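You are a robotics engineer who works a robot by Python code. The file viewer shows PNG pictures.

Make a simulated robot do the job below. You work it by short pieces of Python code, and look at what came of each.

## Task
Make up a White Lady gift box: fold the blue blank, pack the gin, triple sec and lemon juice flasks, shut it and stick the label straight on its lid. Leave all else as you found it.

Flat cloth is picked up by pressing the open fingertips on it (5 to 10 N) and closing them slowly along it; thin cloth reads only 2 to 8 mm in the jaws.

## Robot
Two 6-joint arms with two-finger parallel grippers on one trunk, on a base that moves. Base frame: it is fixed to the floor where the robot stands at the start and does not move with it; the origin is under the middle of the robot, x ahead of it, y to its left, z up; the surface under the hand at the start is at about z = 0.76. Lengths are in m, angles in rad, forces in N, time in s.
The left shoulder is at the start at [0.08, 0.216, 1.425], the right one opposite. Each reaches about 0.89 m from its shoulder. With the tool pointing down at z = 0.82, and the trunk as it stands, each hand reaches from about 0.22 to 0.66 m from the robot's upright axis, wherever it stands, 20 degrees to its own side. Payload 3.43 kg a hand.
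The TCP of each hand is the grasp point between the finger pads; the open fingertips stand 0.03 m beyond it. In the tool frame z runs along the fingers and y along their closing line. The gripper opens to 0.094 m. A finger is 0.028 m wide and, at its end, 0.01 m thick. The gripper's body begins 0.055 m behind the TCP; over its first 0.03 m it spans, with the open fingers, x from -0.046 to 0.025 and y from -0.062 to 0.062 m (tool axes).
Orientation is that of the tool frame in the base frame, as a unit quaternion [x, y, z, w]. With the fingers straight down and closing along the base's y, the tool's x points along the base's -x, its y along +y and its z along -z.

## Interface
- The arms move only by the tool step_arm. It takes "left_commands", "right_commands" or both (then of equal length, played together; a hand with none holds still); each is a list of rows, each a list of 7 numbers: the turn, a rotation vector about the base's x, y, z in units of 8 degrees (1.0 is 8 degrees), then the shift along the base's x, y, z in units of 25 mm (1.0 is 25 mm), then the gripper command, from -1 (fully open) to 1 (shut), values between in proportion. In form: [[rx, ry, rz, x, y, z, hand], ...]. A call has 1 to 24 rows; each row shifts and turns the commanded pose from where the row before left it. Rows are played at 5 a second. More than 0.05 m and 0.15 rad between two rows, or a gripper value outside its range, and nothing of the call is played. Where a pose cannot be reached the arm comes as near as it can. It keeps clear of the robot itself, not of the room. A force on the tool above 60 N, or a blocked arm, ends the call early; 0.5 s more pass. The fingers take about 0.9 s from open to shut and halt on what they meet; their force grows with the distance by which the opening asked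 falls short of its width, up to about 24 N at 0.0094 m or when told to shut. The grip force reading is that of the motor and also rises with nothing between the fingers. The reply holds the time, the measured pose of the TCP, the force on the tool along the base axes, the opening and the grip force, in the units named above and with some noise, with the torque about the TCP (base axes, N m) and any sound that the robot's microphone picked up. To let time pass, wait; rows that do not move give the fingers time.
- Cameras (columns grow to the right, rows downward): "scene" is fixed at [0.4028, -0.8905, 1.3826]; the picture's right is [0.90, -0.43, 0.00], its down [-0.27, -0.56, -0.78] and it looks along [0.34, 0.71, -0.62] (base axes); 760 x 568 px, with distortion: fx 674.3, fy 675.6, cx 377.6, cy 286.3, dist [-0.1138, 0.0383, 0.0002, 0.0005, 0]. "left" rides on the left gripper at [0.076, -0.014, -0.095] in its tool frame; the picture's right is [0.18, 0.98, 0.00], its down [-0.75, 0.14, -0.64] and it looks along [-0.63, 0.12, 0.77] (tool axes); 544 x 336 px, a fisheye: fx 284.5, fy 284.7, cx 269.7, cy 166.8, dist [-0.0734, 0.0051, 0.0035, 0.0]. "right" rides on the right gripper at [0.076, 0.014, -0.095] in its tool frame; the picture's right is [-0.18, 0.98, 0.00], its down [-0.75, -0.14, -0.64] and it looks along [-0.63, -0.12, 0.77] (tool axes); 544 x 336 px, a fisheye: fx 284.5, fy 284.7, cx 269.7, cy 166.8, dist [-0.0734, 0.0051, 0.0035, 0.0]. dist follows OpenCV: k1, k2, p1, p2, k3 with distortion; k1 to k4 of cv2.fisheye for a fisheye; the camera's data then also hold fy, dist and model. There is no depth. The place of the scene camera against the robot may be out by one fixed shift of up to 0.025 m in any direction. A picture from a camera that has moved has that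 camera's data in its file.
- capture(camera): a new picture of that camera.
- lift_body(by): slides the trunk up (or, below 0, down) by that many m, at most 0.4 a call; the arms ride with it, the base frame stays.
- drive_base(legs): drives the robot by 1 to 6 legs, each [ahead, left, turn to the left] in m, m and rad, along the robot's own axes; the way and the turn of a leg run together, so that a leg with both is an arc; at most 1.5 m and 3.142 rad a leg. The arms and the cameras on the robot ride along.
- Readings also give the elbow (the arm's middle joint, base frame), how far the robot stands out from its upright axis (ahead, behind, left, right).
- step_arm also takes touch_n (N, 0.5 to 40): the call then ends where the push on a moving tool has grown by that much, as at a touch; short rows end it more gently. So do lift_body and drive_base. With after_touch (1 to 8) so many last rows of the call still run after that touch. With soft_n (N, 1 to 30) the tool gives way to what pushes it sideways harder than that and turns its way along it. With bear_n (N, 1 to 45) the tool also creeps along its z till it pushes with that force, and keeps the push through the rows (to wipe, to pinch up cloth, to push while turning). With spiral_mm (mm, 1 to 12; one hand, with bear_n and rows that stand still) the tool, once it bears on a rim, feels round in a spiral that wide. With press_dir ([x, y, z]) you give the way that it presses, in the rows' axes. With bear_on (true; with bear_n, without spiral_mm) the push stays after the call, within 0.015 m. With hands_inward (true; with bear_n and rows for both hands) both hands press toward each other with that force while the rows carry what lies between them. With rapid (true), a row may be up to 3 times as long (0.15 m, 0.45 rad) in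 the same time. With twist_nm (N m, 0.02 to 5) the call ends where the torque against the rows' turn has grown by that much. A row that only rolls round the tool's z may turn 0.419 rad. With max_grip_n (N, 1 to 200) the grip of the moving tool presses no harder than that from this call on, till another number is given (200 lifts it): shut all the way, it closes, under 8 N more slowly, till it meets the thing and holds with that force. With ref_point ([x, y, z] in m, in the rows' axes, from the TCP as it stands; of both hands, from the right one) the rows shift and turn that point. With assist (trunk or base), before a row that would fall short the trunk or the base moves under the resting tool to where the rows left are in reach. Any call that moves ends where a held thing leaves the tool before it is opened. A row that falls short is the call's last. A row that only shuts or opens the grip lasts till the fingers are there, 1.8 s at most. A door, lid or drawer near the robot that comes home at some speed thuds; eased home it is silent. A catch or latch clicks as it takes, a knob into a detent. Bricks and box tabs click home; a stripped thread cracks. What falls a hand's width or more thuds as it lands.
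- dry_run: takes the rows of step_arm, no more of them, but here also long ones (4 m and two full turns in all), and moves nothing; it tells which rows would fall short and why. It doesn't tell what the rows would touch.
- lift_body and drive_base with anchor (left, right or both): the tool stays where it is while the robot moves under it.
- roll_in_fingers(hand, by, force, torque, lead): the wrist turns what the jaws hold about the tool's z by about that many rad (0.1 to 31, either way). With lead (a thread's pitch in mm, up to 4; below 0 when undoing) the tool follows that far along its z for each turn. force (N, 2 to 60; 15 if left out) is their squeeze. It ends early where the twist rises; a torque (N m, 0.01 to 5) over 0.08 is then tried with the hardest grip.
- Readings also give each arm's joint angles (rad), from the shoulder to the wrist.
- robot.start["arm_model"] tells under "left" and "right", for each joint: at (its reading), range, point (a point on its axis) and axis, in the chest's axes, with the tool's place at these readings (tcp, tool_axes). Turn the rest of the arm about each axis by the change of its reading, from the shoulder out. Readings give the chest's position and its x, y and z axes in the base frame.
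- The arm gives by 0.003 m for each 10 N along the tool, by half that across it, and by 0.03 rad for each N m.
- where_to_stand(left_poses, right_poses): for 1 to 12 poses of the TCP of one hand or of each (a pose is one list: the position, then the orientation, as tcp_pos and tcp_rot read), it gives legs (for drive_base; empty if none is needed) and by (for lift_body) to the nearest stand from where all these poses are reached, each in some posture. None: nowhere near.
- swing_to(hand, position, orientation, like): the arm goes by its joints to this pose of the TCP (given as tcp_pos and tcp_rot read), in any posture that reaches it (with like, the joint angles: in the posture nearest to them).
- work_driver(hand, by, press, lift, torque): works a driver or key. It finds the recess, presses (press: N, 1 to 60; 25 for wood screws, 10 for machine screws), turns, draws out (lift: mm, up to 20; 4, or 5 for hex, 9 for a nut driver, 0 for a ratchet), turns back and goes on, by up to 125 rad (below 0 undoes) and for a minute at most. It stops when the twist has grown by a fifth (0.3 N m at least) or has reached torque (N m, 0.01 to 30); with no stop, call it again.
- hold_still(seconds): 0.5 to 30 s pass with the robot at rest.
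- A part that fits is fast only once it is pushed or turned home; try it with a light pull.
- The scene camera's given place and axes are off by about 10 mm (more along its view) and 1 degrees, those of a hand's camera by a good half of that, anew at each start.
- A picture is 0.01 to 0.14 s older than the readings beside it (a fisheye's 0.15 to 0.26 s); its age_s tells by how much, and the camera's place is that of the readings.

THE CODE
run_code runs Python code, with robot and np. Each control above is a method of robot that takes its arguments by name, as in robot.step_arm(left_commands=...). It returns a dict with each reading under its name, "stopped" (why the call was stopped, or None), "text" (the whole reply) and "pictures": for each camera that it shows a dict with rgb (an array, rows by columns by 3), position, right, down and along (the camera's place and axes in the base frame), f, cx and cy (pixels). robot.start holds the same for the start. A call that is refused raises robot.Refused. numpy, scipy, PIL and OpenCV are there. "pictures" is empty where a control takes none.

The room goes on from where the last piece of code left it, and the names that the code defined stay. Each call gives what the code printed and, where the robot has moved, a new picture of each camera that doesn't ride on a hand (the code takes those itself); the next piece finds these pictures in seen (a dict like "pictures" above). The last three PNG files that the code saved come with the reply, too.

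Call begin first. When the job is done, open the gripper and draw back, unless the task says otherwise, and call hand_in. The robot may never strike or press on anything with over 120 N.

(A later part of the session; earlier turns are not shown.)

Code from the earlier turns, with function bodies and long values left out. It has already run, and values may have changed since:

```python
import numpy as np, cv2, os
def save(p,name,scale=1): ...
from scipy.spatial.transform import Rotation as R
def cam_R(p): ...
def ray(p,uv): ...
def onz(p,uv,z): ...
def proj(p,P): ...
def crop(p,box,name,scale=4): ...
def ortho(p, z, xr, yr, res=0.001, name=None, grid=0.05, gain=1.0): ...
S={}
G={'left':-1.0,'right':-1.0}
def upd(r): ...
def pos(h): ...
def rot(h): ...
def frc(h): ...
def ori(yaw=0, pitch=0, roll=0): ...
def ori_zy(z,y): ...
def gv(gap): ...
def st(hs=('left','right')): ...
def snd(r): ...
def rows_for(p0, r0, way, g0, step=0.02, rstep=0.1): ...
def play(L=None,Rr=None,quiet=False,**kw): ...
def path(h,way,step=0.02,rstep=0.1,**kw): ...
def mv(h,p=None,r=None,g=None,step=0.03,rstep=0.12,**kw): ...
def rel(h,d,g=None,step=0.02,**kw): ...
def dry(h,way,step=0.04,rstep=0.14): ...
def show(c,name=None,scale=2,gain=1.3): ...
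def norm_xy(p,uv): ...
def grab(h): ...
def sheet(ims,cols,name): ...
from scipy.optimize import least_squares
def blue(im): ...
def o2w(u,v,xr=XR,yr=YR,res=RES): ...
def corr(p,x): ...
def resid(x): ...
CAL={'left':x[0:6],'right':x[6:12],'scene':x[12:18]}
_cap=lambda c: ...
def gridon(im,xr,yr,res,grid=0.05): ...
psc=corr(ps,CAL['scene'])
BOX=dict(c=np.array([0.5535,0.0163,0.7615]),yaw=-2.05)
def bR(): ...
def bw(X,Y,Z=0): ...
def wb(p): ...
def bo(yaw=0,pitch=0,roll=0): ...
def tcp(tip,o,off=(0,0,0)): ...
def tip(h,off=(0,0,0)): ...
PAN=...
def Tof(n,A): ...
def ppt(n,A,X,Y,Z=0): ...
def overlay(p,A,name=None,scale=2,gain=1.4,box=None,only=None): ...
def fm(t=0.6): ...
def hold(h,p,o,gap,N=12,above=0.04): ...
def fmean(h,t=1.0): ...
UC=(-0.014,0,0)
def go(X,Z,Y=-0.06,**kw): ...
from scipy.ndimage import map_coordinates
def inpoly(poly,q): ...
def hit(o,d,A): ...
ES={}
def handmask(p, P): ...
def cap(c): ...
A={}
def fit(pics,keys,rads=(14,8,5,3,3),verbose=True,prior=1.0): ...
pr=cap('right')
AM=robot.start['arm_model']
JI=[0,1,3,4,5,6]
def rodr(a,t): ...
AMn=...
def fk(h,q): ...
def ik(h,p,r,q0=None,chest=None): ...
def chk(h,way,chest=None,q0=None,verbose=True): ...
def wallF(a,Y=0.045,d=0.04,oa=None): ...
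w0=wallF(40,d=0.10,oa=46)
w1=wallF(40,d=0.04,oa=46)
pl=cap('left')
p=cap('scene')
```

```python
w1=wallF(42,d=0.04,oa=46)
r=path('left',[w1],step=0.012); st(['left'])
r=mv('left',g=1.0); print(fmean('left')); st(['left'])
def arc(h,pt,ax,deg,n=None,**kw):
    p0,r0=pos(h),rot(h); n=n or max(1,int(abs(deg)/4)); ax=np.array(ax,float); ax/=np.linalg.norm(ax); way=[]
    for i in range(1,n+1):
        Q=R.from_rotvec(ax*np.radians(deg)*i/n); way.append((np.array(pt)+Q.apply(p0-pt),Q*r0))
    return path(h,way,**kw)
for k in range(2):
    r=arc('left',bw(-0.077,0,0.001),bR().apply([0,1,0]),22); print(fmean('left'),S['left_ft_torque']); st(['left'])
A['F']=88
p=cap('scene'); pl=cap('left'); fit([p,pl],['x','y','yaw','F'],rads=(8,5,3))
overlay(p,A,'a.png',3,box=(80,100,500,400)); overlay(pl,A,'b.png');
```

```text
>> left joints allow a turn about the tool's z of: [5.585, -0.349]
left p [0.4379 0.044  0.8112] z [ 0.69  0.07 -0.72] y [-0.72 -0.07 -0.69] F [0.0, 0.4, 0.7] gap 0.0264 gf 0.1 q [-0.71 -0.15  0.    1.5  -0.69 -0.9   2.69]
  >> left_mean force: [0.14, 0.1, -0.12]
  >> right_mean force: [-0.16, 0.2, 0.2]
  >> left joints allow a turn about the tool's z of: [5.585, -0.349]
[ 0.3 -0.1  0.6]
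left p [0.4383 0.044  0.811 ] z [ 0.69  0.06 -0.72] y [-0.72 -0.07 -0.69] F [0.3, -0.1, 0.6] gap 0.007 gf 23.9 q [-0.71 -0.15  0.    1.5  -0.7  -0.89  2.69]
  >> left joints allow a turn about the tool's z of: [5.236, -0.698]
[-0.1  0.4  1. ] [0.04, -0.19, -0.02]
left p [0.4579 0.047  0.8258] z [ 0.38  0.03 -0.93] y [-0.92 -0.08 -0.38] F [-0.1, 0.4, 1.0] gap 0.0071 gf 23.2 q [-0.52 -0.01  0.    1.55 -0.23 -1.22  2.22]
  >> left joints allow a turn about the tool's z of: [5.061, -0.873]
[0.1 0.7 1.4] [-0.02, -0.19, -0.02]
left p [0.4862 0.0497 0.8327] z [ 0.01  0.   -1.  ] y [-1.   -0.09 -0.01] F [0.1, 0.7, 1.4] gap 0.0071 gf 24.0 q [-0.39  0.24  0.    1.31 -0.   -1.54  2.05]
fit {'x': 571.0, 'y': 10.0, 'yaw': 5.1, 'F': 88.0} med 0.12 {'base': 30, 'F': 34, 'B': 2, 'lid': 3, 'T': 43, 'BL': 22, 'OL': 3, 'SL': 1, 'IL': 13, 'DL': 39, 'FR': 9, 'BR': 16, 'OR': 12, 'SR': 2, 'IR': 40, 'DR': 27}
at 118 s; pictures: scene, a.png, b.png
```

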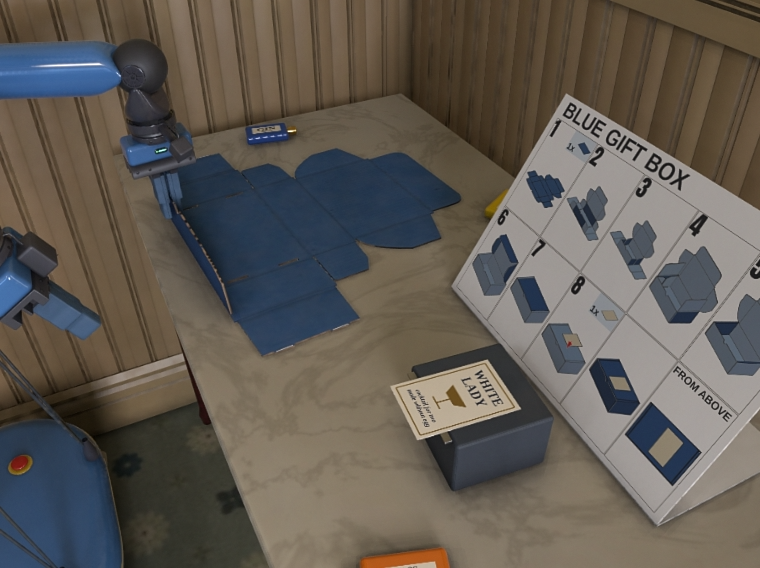

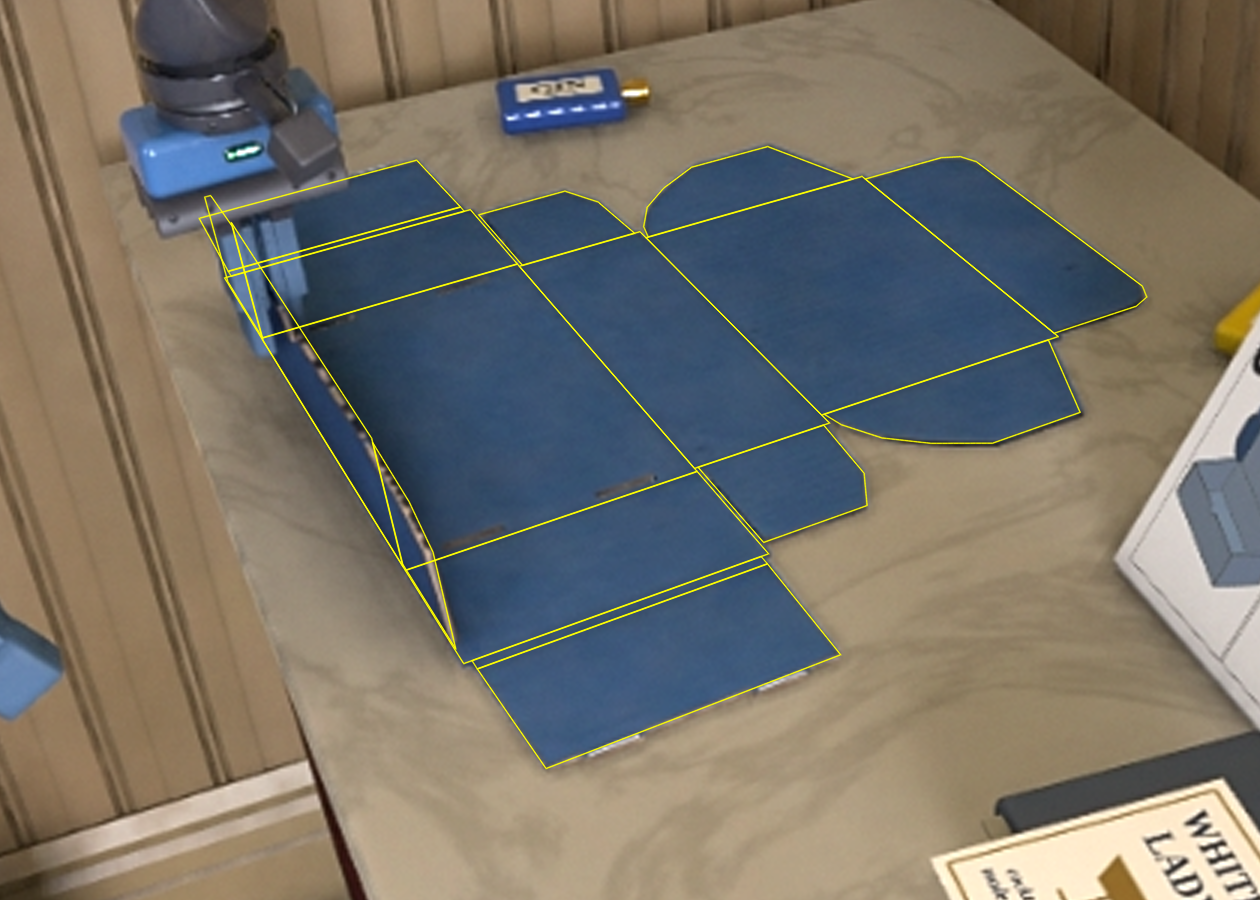

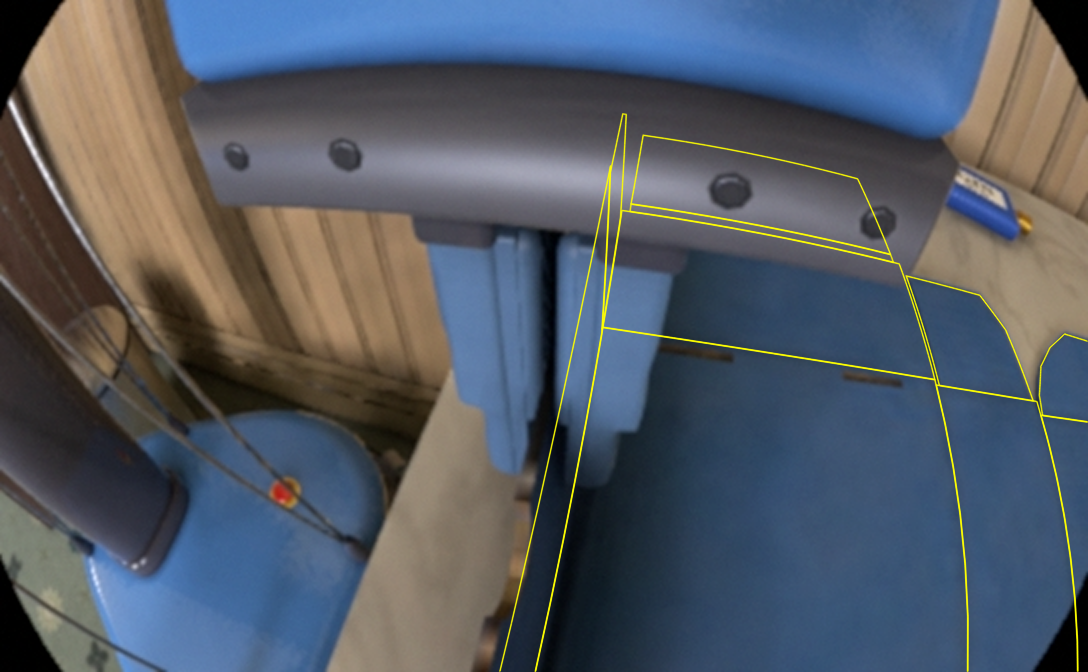

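```python
def outline(A):
    return np.concatenate([ppt(n,A,0,0)+Tof(n,A)[0].apply(ES[n][0]) for n in PAN])
obst={'gin':np.array([(0.68,0.30),(0.76,0.288),(0.79,0.30),(0.72,0.294)]),'board':np.array([(0.81,-0.255),(0.88,-0.255),(0.81,-0.32),(0.95,-0.255)]),'disp':np.array([(0.64,-0.40),(0.66,-0.38),(0.68,-0.37),(0.74,-0.37),(0.64,-0.47)]),'lemon':np.array([(0.95,-0.11),(0.97,-0.08)])}
P0=outline(A); c0=BOX['c'].copy(); c1=np.array([0.505,0.02,c0[2]])
mins={k:9 for k in obst}; ymax=-9;xmin=9
for a in np.linspace(0,-95,40):
    P=R.from_euler('z',a,degrees=True).apply(P0-c0)+c1
    for k,o_ in obst.items(): mins[k]=min(mins[k],np.linalg.norm(P[:,None,:2]-o_[None],axis=2).min())
    ymax=max(ymax,P[:,1].max()); xmin=min(xmin,P[:,0].min())
print(mins,ymax,xmin)
def carry(h,c1,dyaw,n=None,**kw):
    p0,r0=pos(h),rot(h); c0=BOX['c'].copy(); c1=np.r_[c1[:2],c0[2]]; n=n or max(1,int(abs(dyaw)/4),int(np.linalg.norm(c1-c0)/0.012)); way=[]
    for i in range(1,n+1):
        Q=R.from_euler('z',dyaw*i/n,degrees=True); way.append((c0+(c1-c0)*i/n+Q.apply(p0-c0),Q*r0))
    e=chk(h,way[::max(1,n//5)]+way[-1:],verbose=False)
    if e>0.002: print('reach err',e); return
    r=path(h,way,**kw); BOX['c']=c1; BOX['yaw']+=dyaw; return r
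r=carry('left',c1,0); r=carry('left',c1,-45); print(fmean('left'),S['left_ft_torque'])
p=cap('scene'); fit([p],['x','y','yaw'],rads=(12,8,5,3))
overlay(p,A,'a.png',2);
```

```text
{'gin': np.float64(0.043224016878993375), 'board': np.float64(0.027058006958707335), 'disp': np.float64(0.04392087936083194), 'lemon': np.float64(0.07997180907430183)} 0.3070092492660357 0.21801714550864743
  >> left joints allow a turn about the tool's z of: [5.061, -0.873]
  >> left joints allow a turn about the tool's z of: [4.014, -1.745]
[0.5 0.5 0.9] [-0.1, -0.11, 0.16]
fit {'x': 505.9, 'y': 21.1, 'yaw': -39.1} med 0.16 {'F': 15, 'B': 1, 'lid': 3, 'T': 43, 'FL': 10, 'BL': 16, 'OL': 1, 'SL': 2, 'IL': 38, 'DL': 27, 'FR': 13, 'BR': 17, 'OR': 3, 'SR': 1, 'IR': 32, 'DR': 27}
at 123 s; pictures: scene, a.png
```

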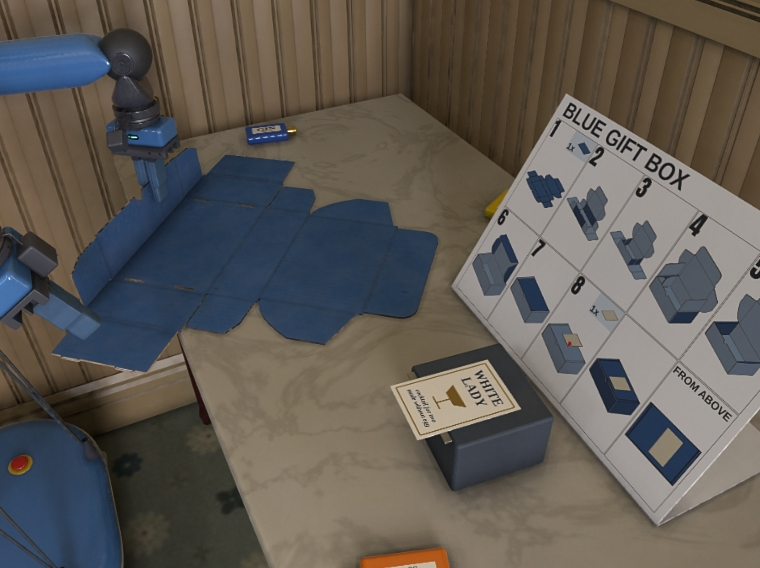

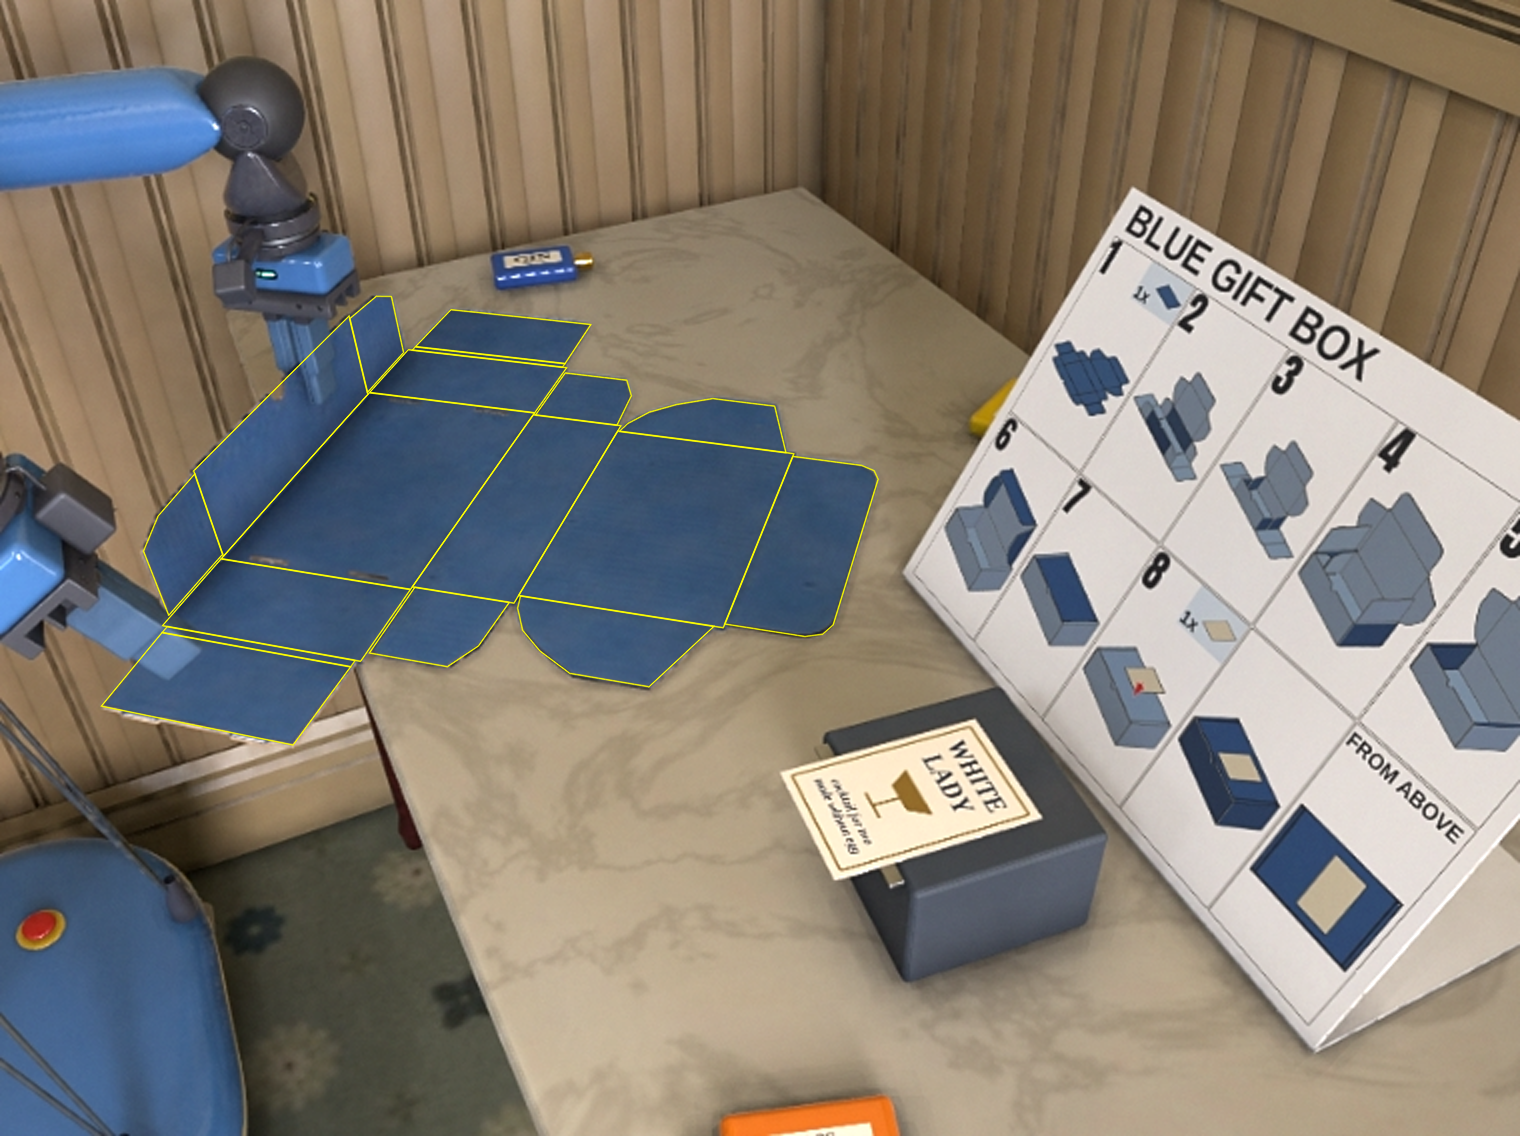

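```python
r=carry('left',np.array([0.505,0.03,0]),-90-BOX['yaw'])
p=cap('scene'); fit([p],['x','y','yaw'],rads=(12,8,5,3)); st(['left'])
hp=bw(-0.077,0,0.001); hx=bR().apply([0,1,0])
r=arc('left',hp,hx,30); print(fmean('left',2),S['left_ft_torque']); st(['left'])
A['F']=118; p=cap('scene'); fit([p],['x','y','yaw','F'],rads=(8,5,3)); overlay(p,A,'a.png',2)
r=arc('left',hp,hx,-30); print(fmean('left'),S['left_ft_torque']); st(['left'])
r=mv('left',g=gv(0.04)); upd(robot.hold_still(seconds=1.5))
A['F']=88; p=cap('scene'); pl=cap('left'); fit([p,pl],['x','y','yaw','F'],rads=(8,5,3)); overlay(pl,A,'b.png');
```

```text
>> left joints allow a turn about the tool's z of: [3.142, -2.793]
fit {'x': 505.6, 'y': 29.0, 'yaw': -89.6} med 0.22 {'F': 26, 'lid': 3, 'T': 43, 'FL': 17, 'BL': 16, 'OL': 3, 'SL': 2, 'IL': 39, 'DL': 27, 'FR': 16, 'BR': 4, 'DR': 27}
left p [0.5521 0.1111 0.8336] z [-0.01 -0.   -1.  ] y [ 0.01  1.   -0.  ] F [0.0, 0.2, 1.6] gap 0.0071 gf 24.1 q [-0.22  0.39  0.    1.09  0.   -1.48  0.21]
  >> left joints allow a turn about the tool's z of: [3.491, -2.269]
[-1.2 -0.3  2.1] [-0.14, -0.18, -0.01]
left p [0.5528 0.0726 0.8263] z [-0.    0.5  -0.86] y [0.01 0.86 0.5 ] F [-1.2, -0.3, 2.1] gap 0.0071 gf 23.9 q [-0.48  0.7   0.    0.43 -0.47 -1.41  0.61]
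fit {'x': 505.6, 'y': 28.8, 'yaw': -90.6, 'F': 117.7} med 0.19 {'F': 20, 'lid': 3, 'T': 43, 'FL': 17, 'BL': 16, 'OL': 3, 'SL': 2, 'IL': 39, 'DL': 27, 'FR': 16, 'BR': 3, 'OR': 1, 'DR': 27}
  >> left joints allow a turn about the tool's z of: [3.142, -2.793]
[0.8 0.6 0.4] [-0.02, 0.05, -0.02]
left p [0.5524 0.11   0.833 ] z [-0.  0. -1.] y [0.01 1.   0.  ] F [0.8, 0.6, 0.4] gap 0.0069 gf 23.5 q [-0.22  0.39  0.    1.1  -0.   -1.48  0.21]
  >> left_mean force: [0.18, 0.18, 0.0]
  >> right_mean force: [-0.04, -0.05, -0.15]
  >> left joints allow a turn about the tool's z of: [3.142, -2.793]
fit {'x': 505.0, 'y': 32.9, 'yaw': -90.7, 'F': 82.8} med 0.21 {'F': 35, 'lid': 3, 'T': 43, 'FL': 17, 'BL': 21, 'OL': 3, 'SL': 2, 'IL': 39, 'DL': 39, 'FR': 17, 'BR': 3, 'DR': 27, 'B': 1}
at 134 s; pictures: scene, a.png, b.png
```

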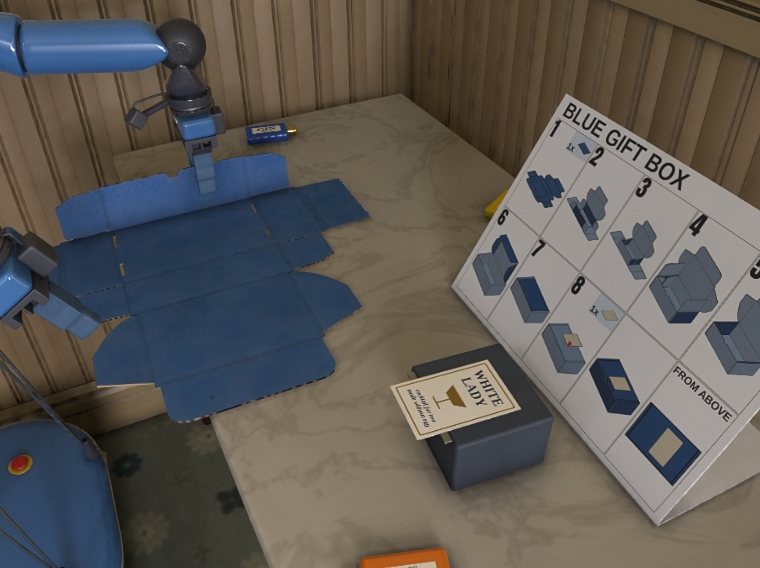

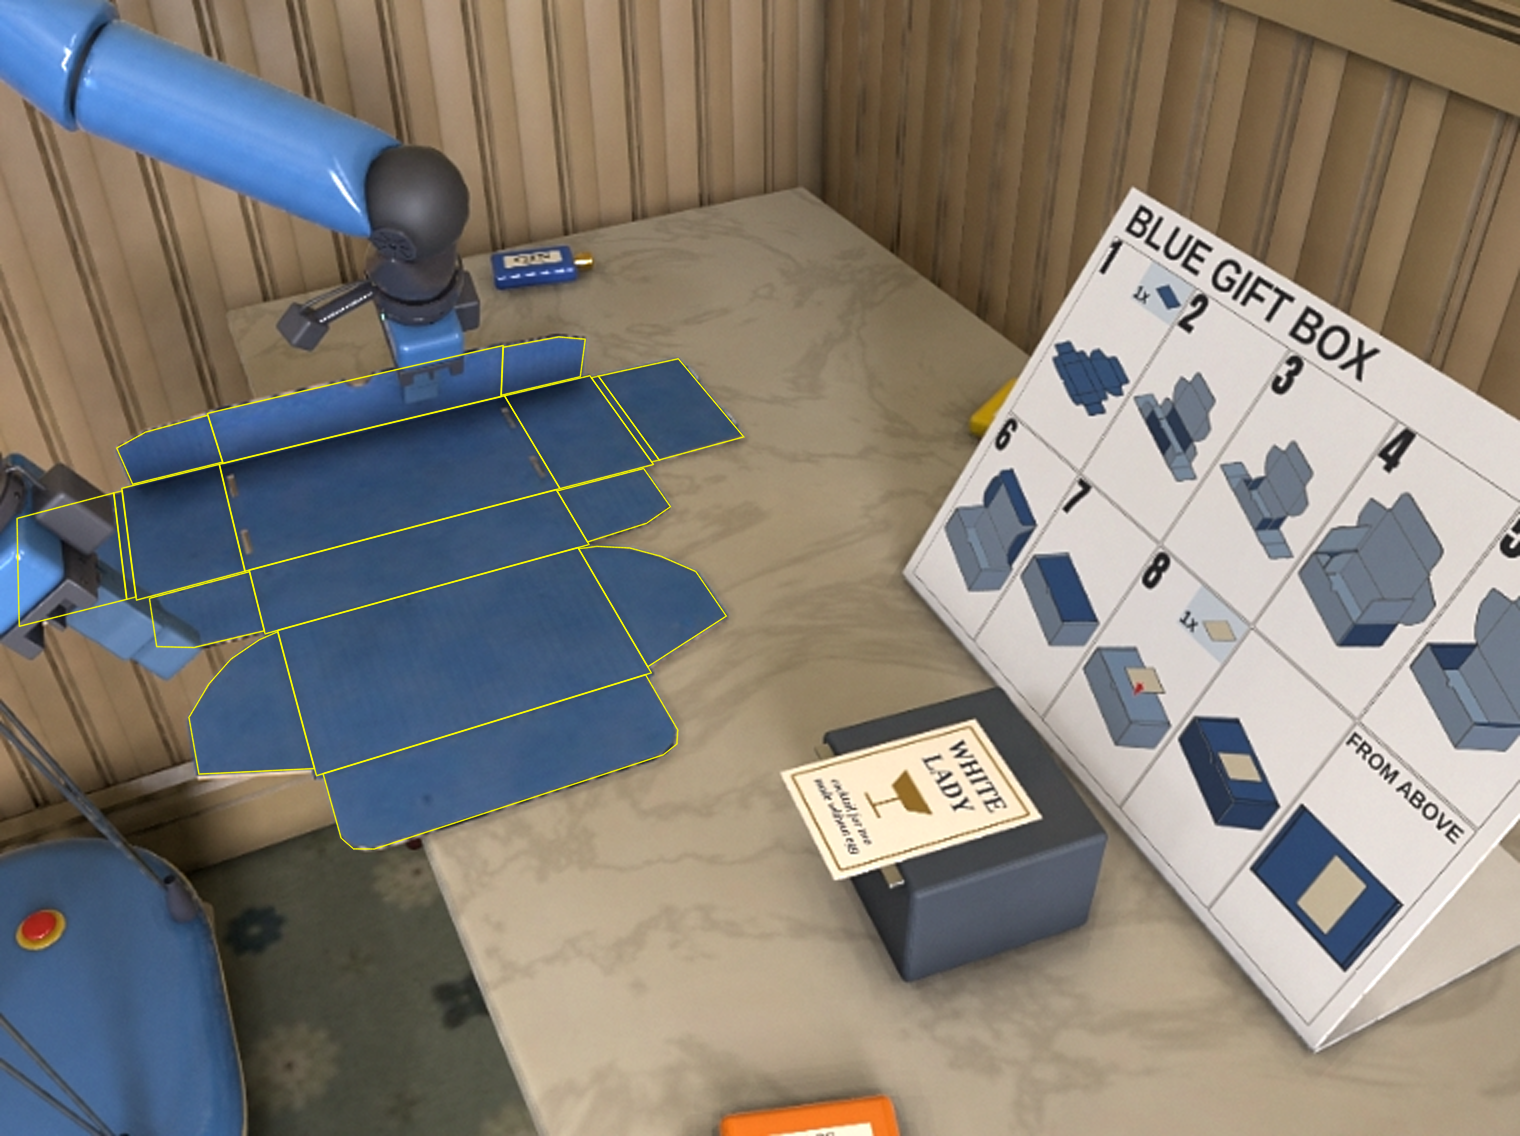

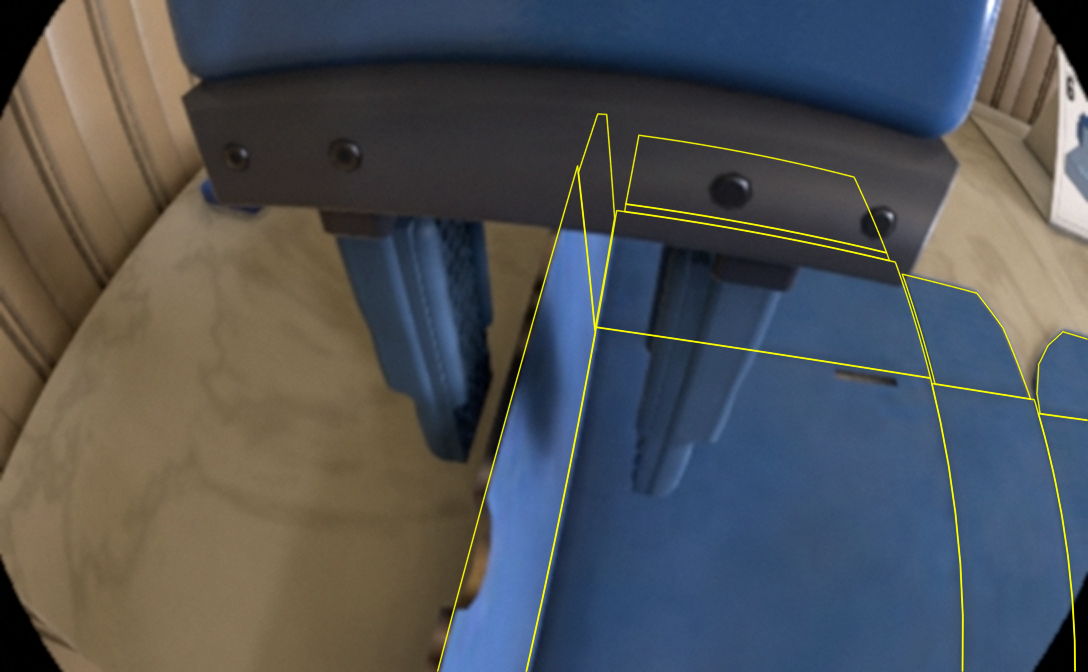

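```python
upd(robot.hold_still(seconds=15))
p=cap('scene'); pl=cap('left'); fit([p,pl],['x','y','yaw','F'],rads=(5,3))
def gripwall(h,n,Xc,Yc,o,pre=None):
    pass
a=A['F']+1
o=bo(90,90-a,0); r=mv('left',tcp(ppt('F',{'F':a},-0.077-0.036,0.03),o),o,step=0.01)
r=mv('left',g=1.0,quiet=True); st(['left'])
hp=bw(-0.077,0,0.0); hx=bR().apply([0,1,0])
r=arc('left',hp,hx,125-a); print(fmean('left',2),S['left_ft_torque']); st(['left'])
r=arc('left',hp,hx,-35); print(fmean('left'),S['left_ft_torque']); st(['left'])
r=mv('left',g=gv(0.04),quiet=True); upd(robot.hold_still(seconds=1.5))
A['F']=88; p=cap('scene'); pl=cap('left'); fit([p,pl],['x','y','yaw','F'],rads=(8,5,3)); overlay(pl,A,'b.png');
```

```text
fit {'x': 505.0, 'y': 32.9, 'yaw': -90.7, 'F': 82.8} med 0.2 {'F': 35, 'lid': 3, 'T': 43, 'FL': 17, 'BL': 21, 'OL': 3, 'SL': 2, 'IL': 39, 'DL': 39, 'FR': 17, 'BR': 3, 'DR': 27, 'B': 1}
  >> left joints allow a turn about the tool's z of: [3.142, -2.793]
left p [0.5354 0.1169 0.8281] z [ 0.   -0.11 -0.99] y [ 0.01  0.99 -0.11] F [0.5, 0.1, 0.1] gap 0.0072 gf 23.9 q [-0.17  0.31  0.    1.18  0.11 -1.48  0.15]
  >> left joints allow a turn about the tool's z of: [3.665, -2.269]
[ 0.  -0.9  3.4] [-0.12, -0.05, -0.05]
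left p [0.5351 0.0705 0.8176] z [ 0.01  0.57 -0.82] y [0.01 0.82 0.57] F [0.0, -0.9, 3.4] gap 0.0072 gf 23.8 q [-0.52  0.76  0.    0.25 -0.53 -1.36  0.73]
  >> left joints allow a turn about the tool's z of: [3.142, -2.793]
[-0.5  0.7  0.2] [0.0, -0.08, -0.01]
left p [0.5368 0.1105 0.8294] z [ 0.  0. -1.] y [0.01 1.   0.  ] F [-0.5, 0.7, 0.2] gap 0.0072 gf 24.2 q [-0.23  0.33  0.    1.16 -0.   -1.49  0.22]
fit {'x': 505.5, 'y': 33.8, 'yaw': -90.7, 'F': 90.9} med 0.22 {'F': 38, 'lid': 3, 'T': 43, 'FL': 17, 'BL': 20, 'OL': 3, 'SL': 2, 'IL': 39, 'DL': 41, 'FR': 17, 'BR': 3, 'DR': 27, 'B': 1}
at 161 s; pictures: scene, b.png
```

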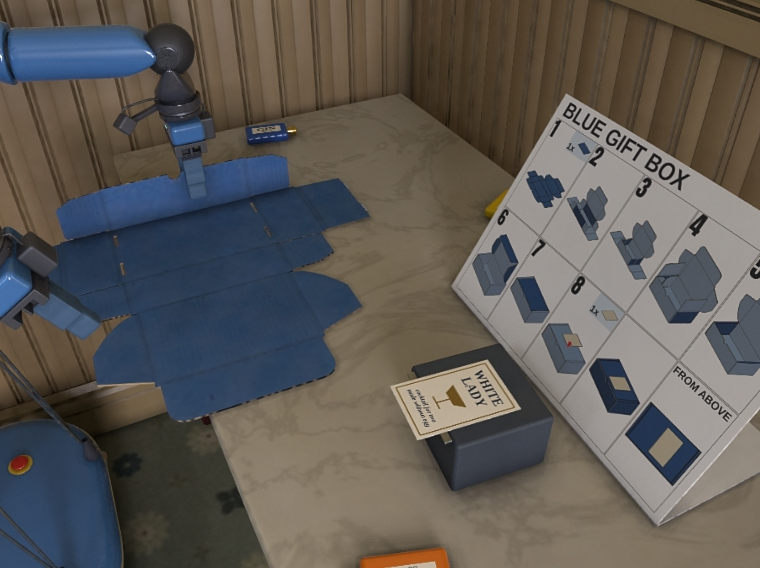

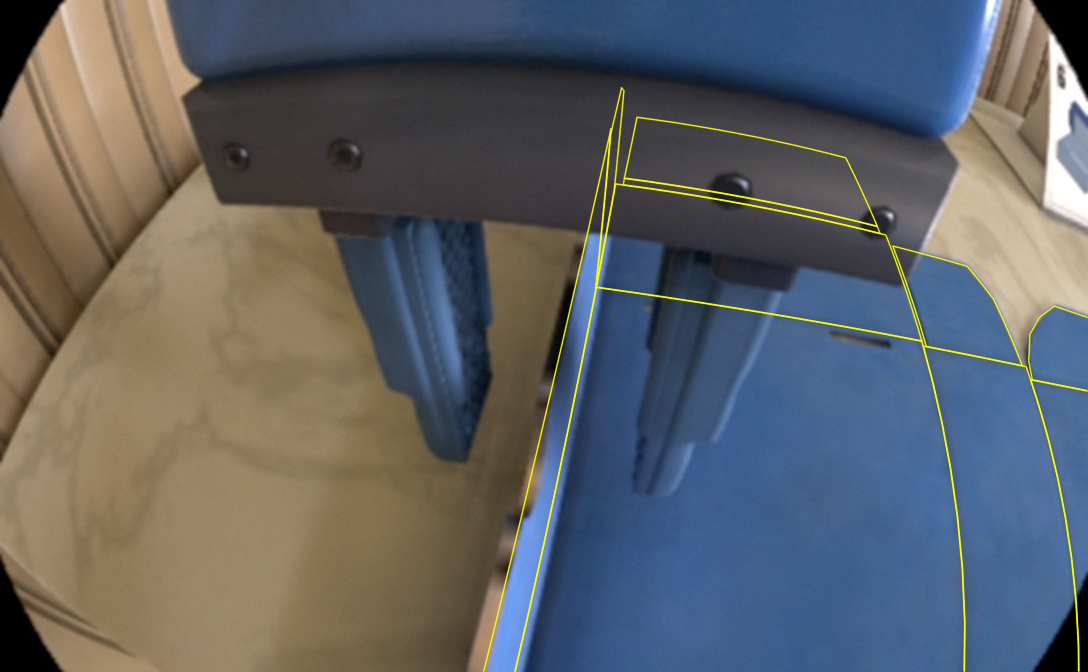

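```python
A['F']=90
r=rel('left',(0,0,0.075),quiet=True)
r=mv('left',(0.505,0.09,0.90),bo(0),g=gv(0.088),quiet=True)
r=hold('left',bw(-0.047,0.0,0.002),bo(0),0.088,N=22,above=0.09); st(['left'])
def ro(psi,pitch): return R.from_euler('z',psi,degrees=True)*ori(0,pitch,0)
def chain(a,d):
    lid=34/0.93*max(0,(d-0.0775)/d); T=34/0.9*max(0,(d-0.2255)/d)
    AA={'B':a,'lid':lid,'T':T}
    n='B' if d<0.0775 else 'lid' if d<0.2255 else 'T'
    return AA,n
def cp(a,d,Y=0):
    AA,n=chain(a,d); return ppt(n,AA,0.077+d,Y,-0.0035)
for a,d in [(10,.275),(20,.275),(40,.27),(60,.25),(70,.2),(80,.14),(90,.09),(95,.068),(125,.068)]: print(a,d,np.round(wb(cp(a,d)),3))
o1=ro(45,58)
W1=[(tcp(bw(0.40,-0.135,0.03),o1,UC),o1),(tcp(bw(0.40,-0.135,-0.022),o1,UC),o1),(tcp(bw(0.354,-0.085,-0.022),o1,UC),o1)]
o2=ro(89,62)
W2=[(tcp(bw(0.35,-0.08,0.03),o1,UC),o1),(tcp(bw(0.335,-0.07,0.08),o1,UC),o1),(tcp(cp(15,0.27,-0.04),ro(65,62),UC),ro(65,62)),(tcp(cp(22,0.27),o2,UC),o2)]
chk('right',W1+W2+[(tcp(cp(a,d),o2,UC),o2) for a,d in [(40,.27),(60,.25),(70,.2),(80,.14),(90,.09),(125,.068)]])
```

```text
>> left_mean force: [-1.76, 1.01, 10.37]
  >> left_still pressing with: 22
  >> right_mean force: [0.08, -0.08, 0.17]
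  >> left joints allow a turn about the tool's z of: [1.571, -4.189]
left p [0.5077 0.0816 0.7928] z [-0. -0. -1.] y [ 1.   -0.01 -0.  ] F [-4.1, 2.4, 22.4] gap 0.0876 gf 0.1 q [-0.3   0.31  0.    1.08  0.   -1.38 -1.28]
10 0.275 [0.311 0.    0.132]
20 0.275 [ 0.285 -0.     0.171]
40 0.27 [0.213 0.    0.226]
60 0.25 [0.132 0.    0.239]
70 0.2 [0.102 0.    0.195]
80 0.14 [0.087 0.    0.139]
90 0.09 [0.079 0.    0.09 ]
95 0.068 [ 0.075 -0.     0.068]
125 0.068 [ 0.041 -0.     0.058]
[ 0.342 -0.388  0.796] q [ 1.13  0.04  1.12  0.93 -1.62 -2.1 ] err 0.000 elbow [ 0.1  -0.26  1.07] wrist [ 0.22 -0.51  0.9 ]
[ 0.342 -0.388  0.744] q [ 1.13  0.17  0.74  0.93 -1.47 -2.29] err 0.000 elbow [ 0.12 -0.3   1.08] wrist [ 0.22 -0.51  0.85]
[ 0.392 -0.343  0.744] q [ 0.92  0.13  0.8   1.04 -1.34 -2.19] err 0.000 elbow [ 0.13 -0.28  1.07] wrist [ 0.27 -0.47  0.85]
[ 0.397 -0.339  0.796] q [ 0.9   0.    1.16  1.01 -1.45 -1.97] err 0.000 elbow [ 0.1  -0.25  1.06] wrist [ 0.27 -0.46  0.9 ]
[ 0.407 -0.324  0.846] q [ 0.84 -0.07  1.42  1.01 -1.5  -1.79] err 0.000 elbow [ 0.08 -0.22  1.06] wrist [ 0.28 -0.45  0.95]
[ 0.447 -0.293  0.911] q [ 0.69  0.08  1.41  1.05 -1.76 -1.76] err 0.000 elbow [ 0.13 -0.26  1.07] wrist [ 0.37 -0.46  1.01]
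[ 0.501 -0.277  0.937] q [ 0.52  0.4   1.05  0.98 -1.95 -1.93] err 0.000 elbow [ 0.23 -0.3   1.11] wrist [ 0.5  -0.46  1.03]
[ 0.502 -0.213  0.99 ] q [ 0.4   0.29  1.39  1.08 -1.96 -1.66] err 0.000 elbow [ 0.2  -0.27  1.09] wrist [ 0.5  -0.39  1.09]
[ 0.503 -0.132  1.003] q [ 0.23  0.22  1.52  1.11 -1.84 -1.51] err 0.000 elbow [ 0.19 -0.24  1.08] wrist [ 0.5  -0.31  1.1 ]
[ 0.504 -0.102  0.959] q [ 0.16  0.2   1.4   1.08 -1.71 -1.6 ] err 0.000 elbow [ 0.19 -0.23  1.08] wrist [ 0.5  -0.28  1.06]
[ 0.504 -0.087  0.903] q [ 0.12  0.23  1.19  1.07 -1.59 -1.75] err 0.000 elbow [ 0.19 -0.23  1.08] wrist [ 0.5  -0.27  1.  ]
[ 0.504 -0.079  0.854] q [ 0.11  0.29  0.94  1.08 -1.49 -1.91] err 0.000 elbow [ 0.21 -0.23  1.09] wrist [ 0.5  -0.26  0.95]
[ 0.504 -0.041  0.821] q [ 0.02  0.36  0.72  1.13 -1.35 -2.01] err 0.000 elbow [ 0.24 -0.22  1.1 ] wrist [ 0.5  -0.22  0.92]
at 169 s; pictures: scene
```

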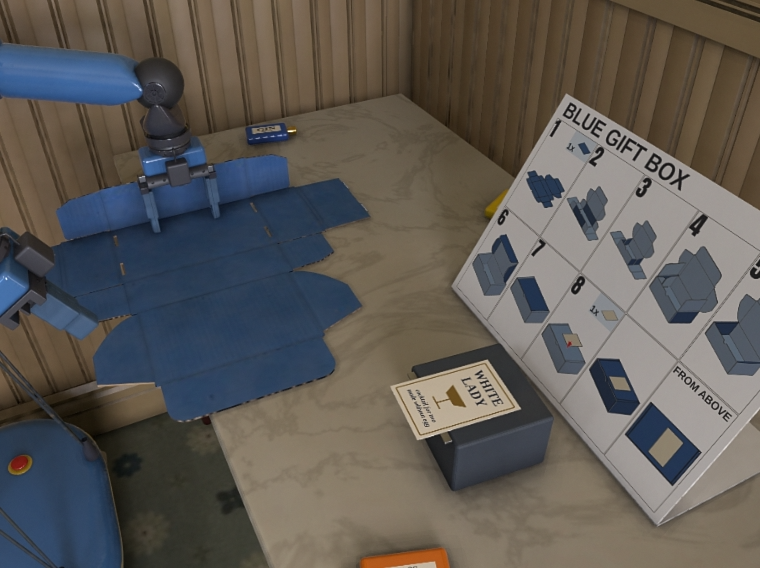

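```python
r=path('right',W1[:2],step=0.02,quiet=True)
r=path('right',W1[2:],step=0.008,touch_n=3); st(['right'])
pr=cap('right'); overlay(pr,A,'a.png')
r=path('right',W2[:2],step=0.008); print(fmean('right'),frc('left'))
A.update(B=9,lid=7,T=2)
p=cap('scene'); fit([p],['x','y','yaw','B','lid','T'],rads=(14,8,5,3)); overlay(p,A,'b.png',2);
```

```text
>> left_still pressing with: 22
  >> right hand out of reach, approached as far as the arm can: row 1 (row 1: the arm would meet the robot's body; short by 0.008 m and 0.035 rad)
  >> right joints allow a turn about the tool's z of: [3.316, -2.618]
right p [ 0.329  -0.2548  0.891 ] z [ 0.52  0.01 -0.85] y [-0.    1.    0.01] F [-1.1, -0.4, 0.3] gap 0.0 gf 18.6 q [ 0.27 -0.58  0.    2.15  0.17 -1.05 -0.32]
  >> left_still pressing with: 22
  >> right hand out of reach, approached as far as the arm can: row 1 (row 1: the arm would meet the robot's body; short by 0.009 m and 0.052 rad)
  >> right joints allow a turn about the tool's z of: [3.316, -2.618]
  >> left_still pressing with: 22
  >> right joints allow a turn about the tool's z of: [3.142, -2.618]
[0.5 0.4 0.2] [-2.7  2.7 21.8]
fit {'x': 505.9, 'y': 33.7, 'yaw': -90.7, 'B': 0.2, 'lid': -0.3, 'T': 52.2} med 0.15 {'F': 13, 'lid': 3, 'T': 6, 'FL': 17, 'BL': 16, 'OL': 3, 'SL': 2, 'IL': 39, 'DL': 26, 'FR': 13, 'BR': 4, 'DR': 27}
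at 172 s; pictures: scene, a.png, b.png
```

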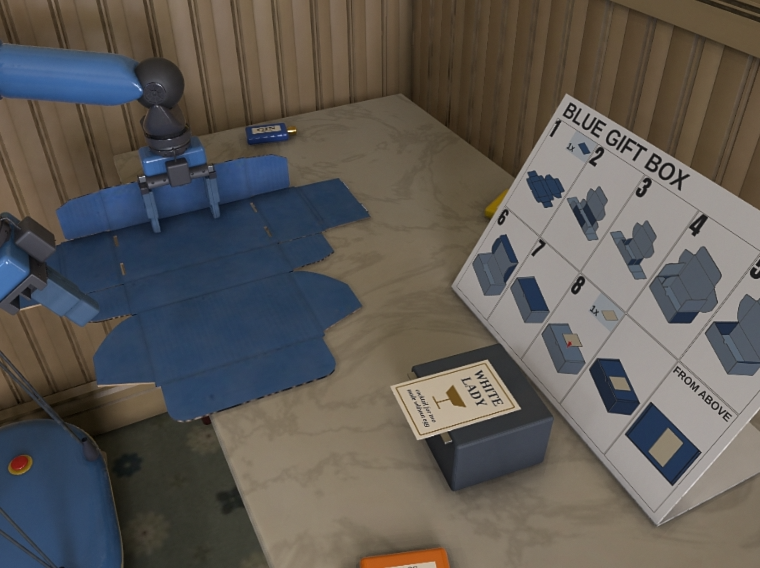

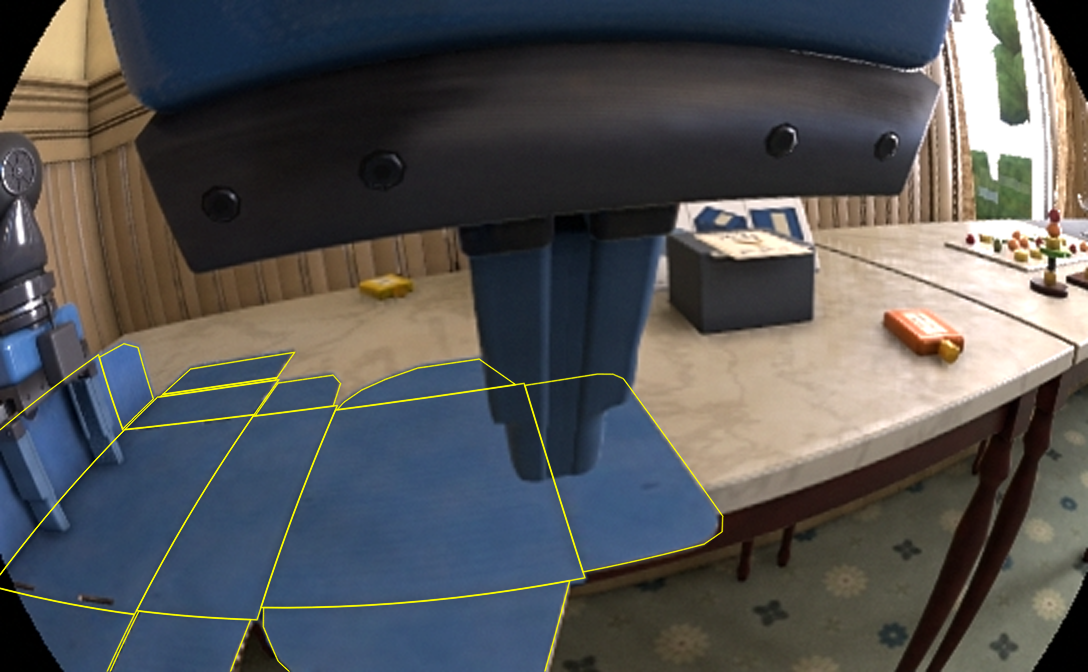

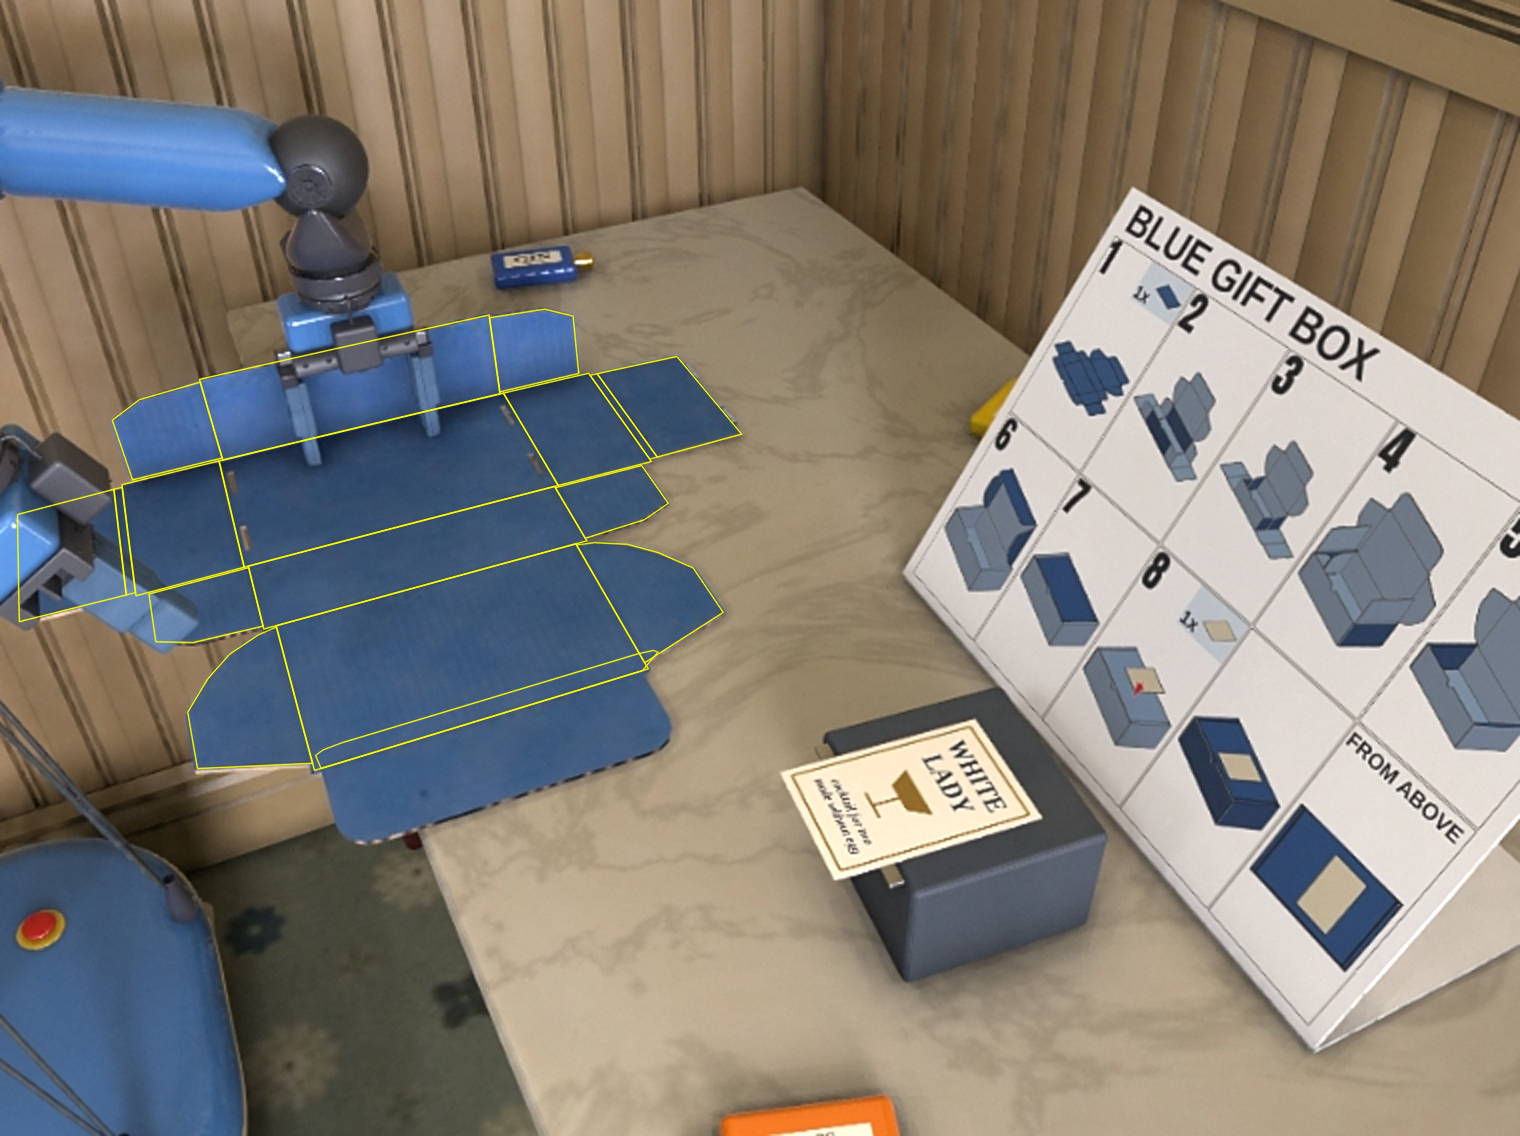

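```python
class Short(Exception): pass
def snd(r):
    for l in r['text'].split('\n'):
        k=l.split(':')[0]
        if k not in robot.start.keys() and 'joints allow' not in l and 'mean force' not in l and 'still pressing' not in l: print('  >>',l)
def play(L=None,Rr=None,quiet=False,ok=False,**kw):
    n=max(len(L or []),len(Rr or []))
    if L is not None: L=L+[[0]*6+[L[-1][6] if L else G['left']]]*(n-len(L))
    if Rr is not None: Rr=Rr+[[0]*6+[Rr[-1][6] if Rr else G['right']]]*(n-len(Rr))
    for i in range(0,n,24):
        a={}
        if L is not None: a['left_commands']=L[i:i+24]
        if Rr is not None: a['right_commands']=Rr[i:i+24]
        r=upd(robot.step_arm(**a,**kw))
        if L is not None: G['left']=a['left_commands'][-1][6]
        if Rr is not None: G['right']=a['right_commands'][-1][6]
        snd(r)
        if 'out of reach' in r['text'] and not ok: st(); raise Short('fell short')
        if r['stopped']:
            if not ok: st(); raise Short(r['stopped'])
            break
    return r
A.update(B=0,lid=0,T=0); st(['right'])
dry('right',[((0.42,-0.36,0.92),ori(0,20,0)),((0.40,-0.42,0.88),ro(30,40))]+W1+W2)
```

```text
right p [ 0.332  -0.2512  0.9051] z [ 0.52  0.01 -0.85] y [-0.    1.    0.01] F [0.5, 0.4, 0.2] gap 0.0 gf 18.7 q [ 0.24 -0.58  0.    2.19  0.15 -1.09 -0.28]
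every row is in reach
at 172 s; pictures: scene
```

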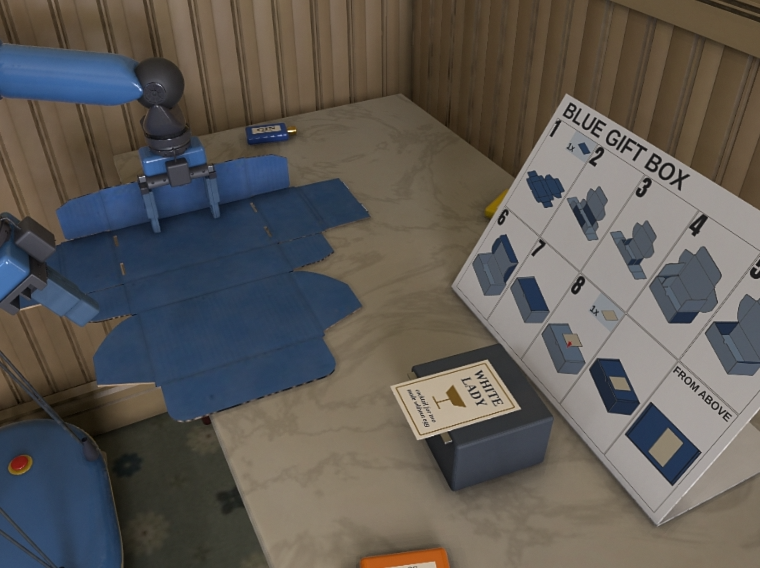

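```python
r=path('right',[((0.42,-0.36,0.92),ori(0,20,0)),((0.40,-0.42,0.88),ro(30,40))]+W1[:1],step=0.025)
r=path('right',W1[1:2],step=0.012)
r=path('right',W1[2:],step=0.008,touch_n=3); st(['right'])
pr=cap('right'); overlay(pr,A,'a.png')
r=path('right',W2[:2],step=0.008); print(fmean('right'),frc('left'))
A.update(B=9,lid=7,T=2)
p=cap('scene'); fit([p],['x','y','yaw','B','lid','T'],rads=(14,8,5,3)); overlay(p,A,'b.png',2);
```

```text
right p [ 0.3931 -0.3413  0.7436] z [ 0.6   0.6  -0.53] y [-0.71  0.71  0.  ] F [0.2, -0.4, -0.4] gap 0.0 gf 18.9 q [ 0.92  0.13  0.    0.8   1.04 -1.34 -2.18]
[-1.4 -1.2  0.1] [-2.4  3.  22. ]
fit {'x': 507.1, 'y': 33.1, 'yaw': -90.0, 'B': 12.2, 'lid': 9.8, 'T': 1.2} med 0.19 {'F': 13, 'T': 30, 'FL': 17, 'BL': 12, 'OL': 3, 'SL': 2, 'IL': 39, 'DL': 22, 'FR': 17, 'BR': 14, 'OR': 3, 'SR': 2, 'IR': 40, 'DR': 3}
at 186 s; pictures: scene, a.png, b.png
```

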